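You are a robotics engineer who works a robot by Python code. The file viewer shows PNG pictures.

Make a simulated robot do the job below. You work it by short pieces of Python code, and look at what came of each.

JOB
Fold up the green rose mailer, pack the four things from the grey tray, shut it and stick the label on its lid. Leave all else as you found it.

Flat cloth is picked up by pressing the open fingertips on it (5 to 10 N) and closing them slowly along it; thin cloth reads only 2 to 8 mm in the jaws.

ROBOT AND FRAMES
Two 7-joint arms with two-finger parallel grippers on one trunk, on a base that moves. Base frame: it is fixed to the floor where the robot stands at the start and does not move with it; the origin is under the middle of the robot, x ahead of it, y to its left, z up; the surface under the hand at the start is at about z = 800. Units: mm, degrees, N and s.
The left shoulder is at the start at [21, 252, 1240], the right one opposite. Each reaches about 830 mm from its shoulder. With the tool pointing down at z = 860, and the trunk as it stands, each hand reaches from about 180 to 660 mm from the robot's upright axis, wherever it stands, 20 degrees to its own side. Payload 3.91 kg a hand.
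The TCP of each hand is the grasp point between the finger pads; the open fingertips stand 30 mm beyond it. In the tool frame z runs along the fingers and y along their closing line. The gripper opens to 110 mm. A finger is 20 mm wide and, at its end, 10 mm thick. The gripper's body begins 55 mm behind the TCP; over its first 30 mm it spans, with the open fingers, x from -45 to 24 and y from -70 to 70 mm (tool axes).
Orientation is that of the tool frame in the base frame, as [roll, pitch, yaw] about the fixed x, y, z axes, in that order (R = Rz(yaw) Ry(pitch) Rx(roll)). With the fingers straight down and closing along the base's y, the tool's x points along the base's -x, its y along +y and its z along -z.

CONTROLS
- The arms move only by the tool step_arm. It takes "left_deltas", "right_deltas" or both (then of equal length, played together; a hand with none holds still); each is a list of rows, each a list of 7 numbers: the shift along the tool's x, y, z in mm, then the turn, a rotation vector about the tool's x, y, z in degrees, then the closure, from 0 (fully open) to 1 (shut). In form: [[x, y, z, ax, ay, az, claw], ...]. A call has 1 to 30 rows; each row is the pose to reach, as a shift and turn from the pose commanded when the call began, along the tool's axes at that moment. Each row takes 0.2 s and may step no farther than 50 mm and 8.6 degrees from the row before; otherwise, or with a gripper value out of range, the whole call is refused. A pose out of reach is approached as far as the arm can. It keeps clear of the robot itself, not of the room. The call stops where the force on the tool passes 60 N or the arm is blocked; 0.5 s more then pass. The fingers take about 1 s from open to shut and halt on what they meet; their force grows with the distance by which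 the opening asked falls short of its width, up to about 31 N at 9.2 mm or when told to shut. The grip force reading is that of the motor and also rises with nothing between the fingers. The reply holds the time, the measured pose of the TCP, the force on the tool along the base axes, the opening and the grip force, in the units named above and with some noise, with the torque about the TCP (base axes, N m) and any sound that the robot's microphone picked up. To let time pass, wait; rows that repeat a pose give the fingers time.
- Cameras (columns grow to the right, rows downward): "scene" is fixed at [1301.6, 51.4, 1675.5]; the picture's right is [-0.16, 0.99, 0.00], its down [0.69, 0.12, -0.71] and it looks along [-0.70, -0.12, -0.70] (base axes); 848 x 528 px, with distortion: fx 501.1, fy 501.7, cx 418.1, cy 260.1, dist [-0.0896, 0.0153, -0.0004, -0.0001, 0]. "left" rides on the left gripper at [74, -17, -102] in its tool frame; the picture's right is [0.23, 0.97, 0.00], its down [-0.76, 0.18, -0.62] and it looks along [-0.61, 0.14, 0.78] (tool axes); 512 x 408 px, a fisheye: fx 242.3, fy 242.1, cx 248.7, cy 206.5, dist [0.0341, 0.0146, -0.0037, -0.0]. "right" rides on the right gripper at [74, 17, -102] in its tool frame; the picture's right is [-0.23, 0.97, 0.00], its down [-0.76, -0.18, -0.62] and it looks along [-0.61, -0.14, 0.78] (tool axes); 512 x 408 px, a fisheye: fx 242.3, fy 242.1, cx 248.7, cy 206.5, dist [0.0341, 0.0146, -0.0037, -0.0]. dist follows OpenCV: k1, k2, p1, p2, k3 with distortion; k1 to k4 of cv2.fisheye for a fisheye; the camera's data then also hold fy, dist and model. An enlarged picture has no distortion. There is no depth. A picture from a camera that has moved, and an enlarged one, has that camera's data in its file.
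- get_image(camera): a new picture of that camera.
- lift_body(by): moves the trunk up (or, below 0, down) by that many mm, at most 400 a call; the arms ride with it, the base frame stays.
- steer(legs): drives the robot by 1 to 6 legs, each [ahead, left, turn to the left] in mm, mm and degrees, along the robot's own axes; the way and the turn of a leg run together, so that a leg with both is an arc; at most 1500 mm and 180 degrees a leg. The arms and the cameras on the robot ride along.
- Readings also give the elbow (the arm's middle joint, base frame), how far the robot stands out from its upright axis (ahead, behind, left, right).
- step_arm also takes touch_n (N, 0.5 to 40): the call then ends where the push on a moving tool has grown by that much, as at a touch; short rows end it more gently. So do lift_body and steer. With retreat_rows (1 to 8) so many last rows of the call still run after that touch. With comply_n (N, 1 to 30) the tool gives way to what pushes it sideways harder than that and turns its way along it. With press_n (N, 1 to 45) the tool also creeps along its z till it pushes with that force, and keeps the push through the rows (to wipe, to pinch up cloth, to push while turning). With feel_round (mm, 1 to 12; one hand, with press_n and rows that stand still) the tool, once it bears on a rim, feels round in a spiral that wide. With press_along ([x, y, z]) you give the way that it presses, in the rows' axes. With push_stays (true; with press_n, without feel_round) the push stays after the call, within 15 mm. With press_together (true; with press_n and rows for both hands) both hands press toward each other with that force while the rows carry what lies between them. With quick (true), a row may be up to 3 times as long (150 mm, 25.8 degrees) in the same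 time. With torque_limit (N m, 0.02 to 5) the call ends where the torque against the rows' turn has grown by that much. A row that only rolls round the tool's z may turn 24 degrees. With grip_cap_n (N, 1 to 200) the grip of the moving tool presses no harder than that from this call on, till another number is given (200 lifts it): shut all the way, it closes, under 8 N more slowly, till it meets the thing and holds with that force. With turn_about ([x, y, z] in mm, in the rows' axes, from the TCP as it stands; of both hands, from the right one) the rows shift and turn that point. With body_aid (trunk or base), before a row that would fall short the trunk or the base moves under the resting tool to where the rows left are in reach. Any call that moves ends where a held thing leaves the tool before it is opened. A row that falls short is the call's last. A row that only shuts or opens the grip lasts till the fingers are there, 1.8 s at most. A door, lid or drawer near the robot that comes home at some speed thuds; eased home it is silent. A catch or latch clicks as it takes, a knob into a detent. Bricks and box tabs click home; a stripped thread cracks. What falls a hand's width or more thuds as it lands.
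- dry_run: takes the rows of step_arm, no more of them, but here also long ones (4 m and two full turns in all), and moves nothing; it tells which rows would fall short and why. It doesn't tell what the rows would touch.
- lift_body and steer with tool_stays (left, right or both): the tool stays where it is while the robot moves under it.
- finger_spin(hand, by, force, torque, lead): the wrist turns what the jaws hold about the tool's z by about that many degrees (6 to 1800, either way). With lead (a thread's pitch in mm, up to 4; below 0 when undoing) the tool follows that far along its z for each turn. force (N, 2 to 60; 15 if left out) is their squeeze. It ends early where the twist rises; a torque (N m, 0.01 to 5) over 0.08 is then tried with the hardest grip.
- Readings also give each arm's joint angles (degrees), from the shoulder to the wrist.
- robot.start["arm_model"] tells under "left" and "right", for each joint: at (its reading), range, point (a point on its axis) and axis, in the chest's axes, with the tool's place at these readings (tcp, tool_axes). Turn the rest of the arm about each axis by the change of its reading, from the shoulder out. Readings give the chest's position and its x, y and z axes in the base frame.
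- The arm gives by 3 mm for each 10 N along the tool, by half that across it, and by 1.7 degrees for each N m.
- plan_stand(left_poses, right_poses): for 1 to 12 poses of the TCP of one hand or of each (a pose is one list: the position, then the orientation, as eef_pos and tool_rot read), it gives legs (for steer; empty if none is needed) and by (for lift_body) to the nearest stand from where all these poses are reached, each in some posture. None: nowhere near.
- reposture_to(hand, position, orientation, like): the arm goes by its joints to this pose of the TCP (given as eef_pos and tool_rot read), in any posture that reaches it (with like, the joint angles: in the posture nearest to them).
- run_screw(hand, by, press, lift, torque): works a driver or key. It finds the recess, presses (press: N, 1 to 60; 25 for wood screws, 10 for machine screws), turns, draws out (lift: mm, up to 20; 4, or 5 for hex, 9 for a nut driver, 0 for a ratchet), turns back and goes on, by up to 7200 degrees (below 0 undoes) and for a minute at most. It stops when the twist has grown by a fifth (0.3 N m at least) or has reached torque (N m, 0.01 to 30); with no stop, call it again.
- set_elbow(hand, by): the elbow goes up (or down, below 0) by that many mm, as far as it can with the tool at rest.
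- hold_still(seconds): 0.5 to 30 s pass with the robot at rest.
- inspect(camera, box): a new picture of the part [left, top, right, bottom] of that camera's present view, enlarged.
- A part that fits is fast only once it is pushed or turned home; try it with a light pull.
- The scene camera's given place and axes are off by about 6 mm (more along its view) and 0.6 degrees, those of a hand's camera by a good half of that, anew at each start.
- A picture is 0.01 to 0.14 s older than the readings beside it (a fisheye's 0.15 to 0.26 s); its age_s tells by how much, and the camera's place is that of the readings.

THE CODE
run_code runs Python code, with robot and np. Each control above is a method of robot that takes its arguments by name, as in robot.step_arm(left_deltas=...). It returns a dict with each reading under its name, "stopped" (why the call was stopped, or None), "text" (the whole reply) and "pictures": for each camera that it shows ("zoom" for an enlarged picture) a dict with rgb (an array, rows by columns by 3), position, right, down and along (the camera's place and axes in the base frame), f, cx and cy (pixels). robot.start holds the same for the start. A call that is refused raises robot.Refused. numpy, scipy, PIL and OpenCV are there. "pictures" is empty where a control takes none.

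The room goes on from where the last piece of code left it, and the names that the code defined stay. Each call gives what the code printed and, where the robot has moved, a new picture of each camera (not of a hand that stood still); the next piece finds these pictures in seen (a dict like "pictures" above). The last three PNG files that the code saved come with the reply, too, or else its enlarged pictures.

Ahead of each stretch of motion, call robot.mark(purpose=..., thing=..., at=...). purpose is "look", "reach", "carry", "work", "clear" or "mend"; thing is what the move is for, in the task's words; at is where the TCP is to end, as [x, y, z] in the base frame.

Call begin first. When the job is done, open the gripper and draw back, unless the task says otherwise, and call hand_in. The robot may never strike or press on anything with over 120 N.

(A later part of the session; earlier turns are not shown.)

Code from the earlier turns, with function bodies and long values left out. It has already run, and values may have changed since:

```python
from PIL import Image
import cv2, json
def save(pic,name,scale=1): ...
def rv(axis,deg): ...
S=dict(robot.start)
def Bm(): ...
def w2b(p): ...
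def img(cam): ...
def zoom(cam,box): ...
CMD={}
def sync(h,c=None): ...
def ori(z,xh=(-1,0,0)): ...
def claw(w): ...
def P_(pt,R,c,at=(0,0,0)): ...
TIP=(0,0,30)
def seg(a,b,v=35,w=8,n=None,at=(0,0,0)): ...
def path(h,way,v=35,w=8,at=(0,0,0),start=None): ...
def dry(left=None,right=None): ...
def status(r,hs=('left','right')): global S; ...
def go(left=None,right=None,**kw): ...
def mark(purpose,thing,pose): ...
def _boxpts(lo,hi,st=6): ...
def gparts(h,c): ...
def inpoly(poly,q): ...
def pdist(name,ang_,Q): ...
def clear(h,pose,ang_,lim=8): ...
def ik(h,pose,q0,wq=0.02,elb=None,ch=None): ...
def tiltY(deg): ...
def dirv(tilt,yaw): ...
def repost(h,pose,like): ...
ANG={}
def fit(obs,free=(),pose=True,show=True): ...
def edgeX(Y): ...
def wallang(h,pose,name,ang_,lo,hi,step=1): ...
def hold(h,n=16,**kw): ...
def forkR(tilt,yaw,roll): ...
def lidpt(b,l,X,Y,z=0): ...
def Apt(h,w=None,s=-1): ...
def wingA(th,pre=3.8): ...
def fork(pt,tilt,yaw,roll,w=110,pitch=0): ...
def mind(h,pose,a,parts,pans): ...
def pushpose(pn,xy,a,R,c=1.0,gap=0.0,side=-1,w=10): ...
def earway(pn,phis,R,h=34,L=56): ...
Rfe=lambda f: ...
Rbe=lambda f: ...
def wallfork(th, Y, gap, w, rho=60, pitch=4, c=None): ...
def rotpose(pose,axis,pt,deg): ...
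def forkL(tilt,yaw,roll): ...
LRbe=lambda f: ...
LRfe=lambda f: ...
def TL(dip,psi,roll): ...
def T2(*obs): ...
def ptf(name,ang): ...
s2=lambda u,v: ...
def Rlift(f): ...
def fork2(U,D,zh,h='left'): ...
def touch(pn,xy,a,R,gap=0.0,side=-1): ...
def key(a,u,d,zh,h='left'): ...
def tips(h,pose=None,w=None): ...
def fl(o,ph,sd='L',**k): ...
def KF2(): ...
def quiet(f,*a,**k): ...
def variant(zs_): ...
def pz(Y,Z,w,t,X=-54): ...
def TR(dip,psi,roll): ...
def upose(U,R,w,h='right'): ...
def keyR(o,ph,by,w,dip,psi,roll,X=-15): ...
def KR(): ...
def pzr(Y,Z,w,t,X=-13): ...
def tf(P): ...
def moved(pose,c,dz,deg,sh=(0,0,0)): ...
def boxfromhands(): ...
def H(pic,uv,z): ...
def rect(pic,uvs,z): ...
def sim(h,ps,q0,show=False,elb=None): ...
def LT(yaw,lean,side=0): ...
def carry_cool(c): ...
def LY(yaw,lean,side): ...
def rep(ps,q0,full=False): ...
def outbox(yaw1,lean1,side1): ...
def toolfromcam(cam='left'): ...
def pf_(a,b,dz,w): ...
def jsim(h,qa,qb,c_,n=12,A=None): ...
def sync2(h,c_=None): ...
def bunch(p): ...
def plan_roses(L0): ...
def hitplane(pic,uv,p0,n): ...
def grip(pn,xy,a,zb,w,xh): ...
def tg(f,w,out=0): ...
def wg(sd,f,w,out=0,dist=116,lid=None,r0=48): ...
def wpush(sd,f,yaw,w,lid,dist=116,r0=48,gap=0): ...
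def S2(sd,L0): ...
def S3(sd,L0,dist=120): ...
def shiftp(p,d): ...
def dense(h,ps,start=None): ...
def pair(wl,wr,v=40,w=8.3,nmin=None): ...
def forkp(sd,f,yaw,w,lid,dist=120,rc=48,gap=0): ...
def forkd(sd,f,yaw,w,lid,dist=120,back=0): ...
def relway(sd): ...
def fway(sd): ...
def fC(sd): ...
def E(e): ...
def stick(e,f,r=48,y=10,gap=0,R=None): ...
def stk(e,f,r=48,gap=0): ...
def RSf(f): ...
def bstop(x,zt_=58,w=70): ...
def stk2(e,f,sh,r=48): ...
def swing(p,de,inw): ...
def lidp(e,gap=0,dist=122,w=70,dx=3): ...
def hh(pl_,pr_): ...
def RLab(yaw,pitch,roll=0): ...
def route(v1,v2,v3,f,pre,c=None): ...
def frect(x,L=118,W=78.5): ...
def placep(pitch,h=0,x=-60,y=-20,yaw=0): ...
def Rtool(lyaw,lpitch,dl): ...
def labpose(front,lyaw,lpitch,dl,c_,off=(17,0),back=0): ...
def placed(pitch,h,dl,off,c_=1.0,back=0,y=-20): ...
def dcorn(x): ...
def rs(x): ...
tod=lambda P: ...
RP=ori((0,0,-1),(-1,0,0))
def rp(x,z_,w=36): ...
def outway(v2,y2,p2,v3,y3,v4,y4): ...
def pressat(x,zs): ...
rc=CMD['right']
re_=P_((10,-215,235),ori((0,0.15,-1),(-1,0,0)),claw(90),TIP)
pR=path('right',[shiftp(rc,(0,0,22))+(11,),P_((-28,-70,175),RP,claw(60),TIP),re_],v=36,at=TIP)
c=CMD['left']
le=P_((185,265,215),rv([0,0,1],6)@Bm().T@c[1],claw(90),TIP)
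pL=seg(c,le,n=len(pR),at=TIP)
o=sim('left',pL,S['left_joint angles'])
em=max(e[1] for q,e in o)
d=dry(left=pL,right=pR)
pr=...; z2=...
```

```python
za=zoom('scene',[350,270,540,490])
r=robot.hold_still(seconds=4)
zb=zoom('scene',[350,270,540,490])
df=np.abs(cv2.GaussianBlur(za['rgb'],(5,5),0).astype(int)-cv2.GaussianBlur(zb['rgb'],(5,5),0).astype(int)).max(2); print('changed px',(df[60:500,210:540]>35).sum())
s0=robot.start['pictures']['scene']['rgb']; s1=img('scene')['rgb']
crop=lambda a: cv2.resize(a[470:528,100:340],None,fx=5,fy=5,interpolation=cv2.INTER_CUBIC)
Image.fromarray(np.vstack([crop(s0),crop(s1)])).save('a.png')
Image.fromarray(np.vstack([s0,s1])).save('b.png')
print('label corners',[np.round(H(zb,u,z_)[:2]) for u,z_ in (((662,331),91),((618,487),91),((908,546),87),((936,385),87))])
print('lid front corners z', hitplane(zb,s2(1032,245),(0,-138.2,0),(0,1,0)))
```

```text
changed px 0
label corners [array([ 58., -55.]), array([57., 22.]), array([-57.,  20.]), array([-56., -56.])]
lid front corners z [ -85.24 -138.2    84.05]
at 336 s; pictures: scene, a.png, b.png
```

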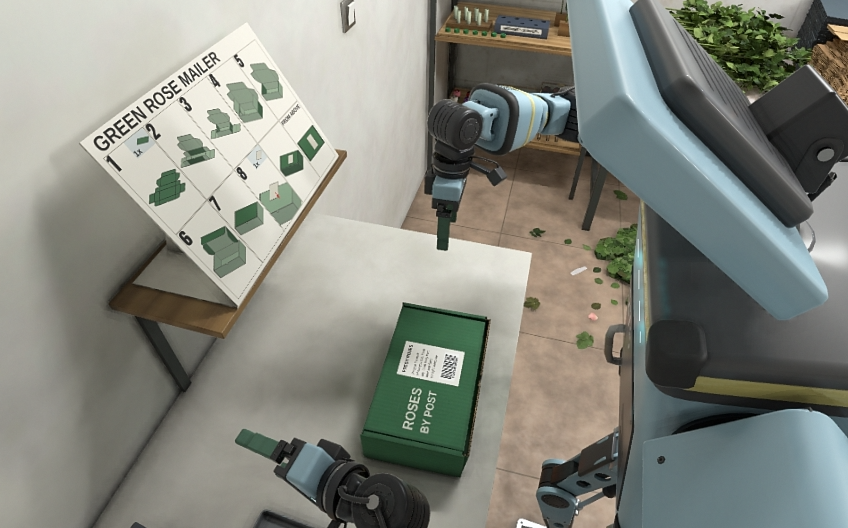

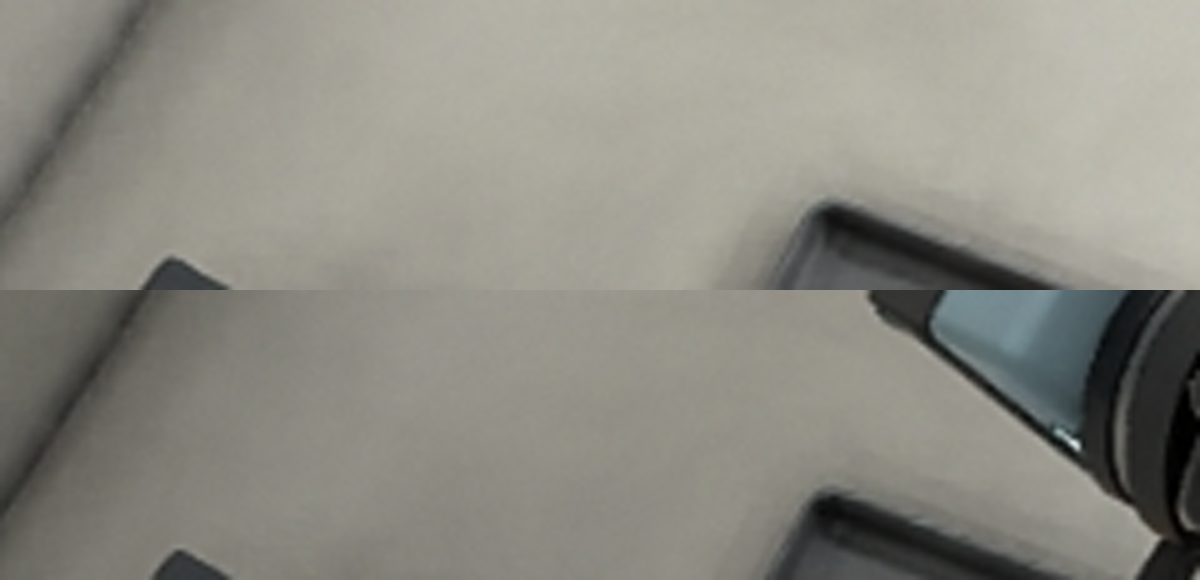

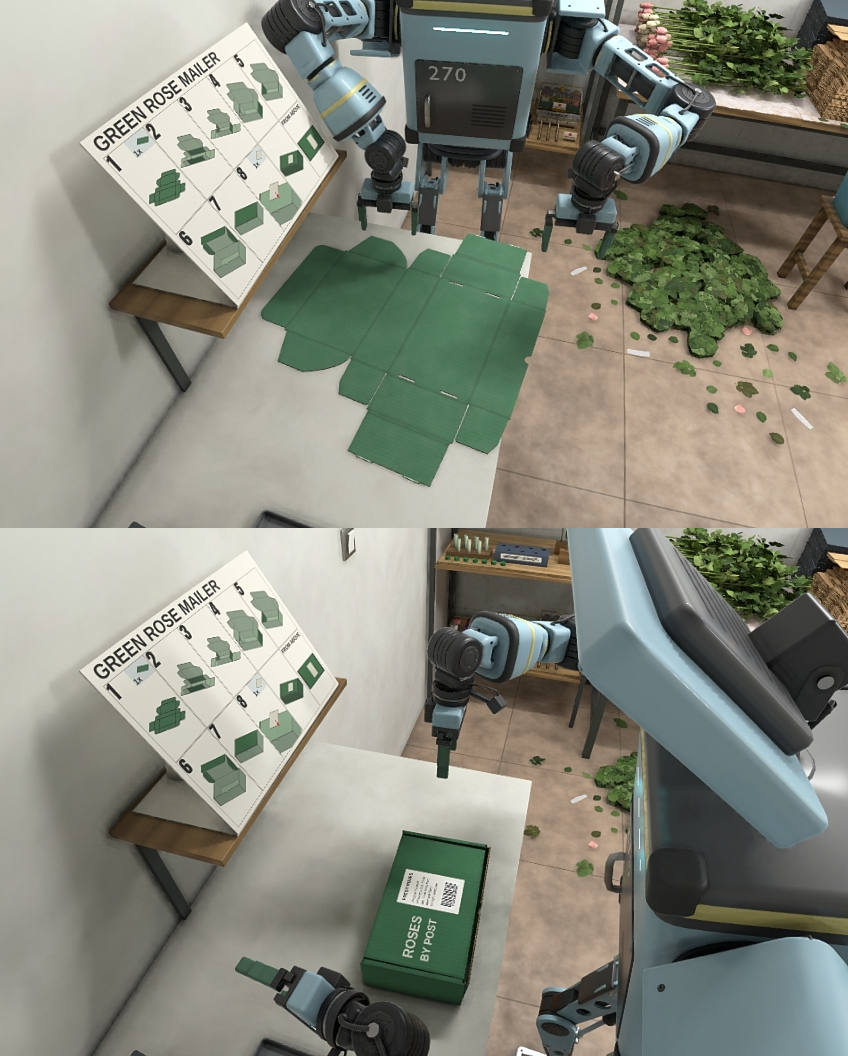

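Request:
hand_in()

```text
Handed in.
```

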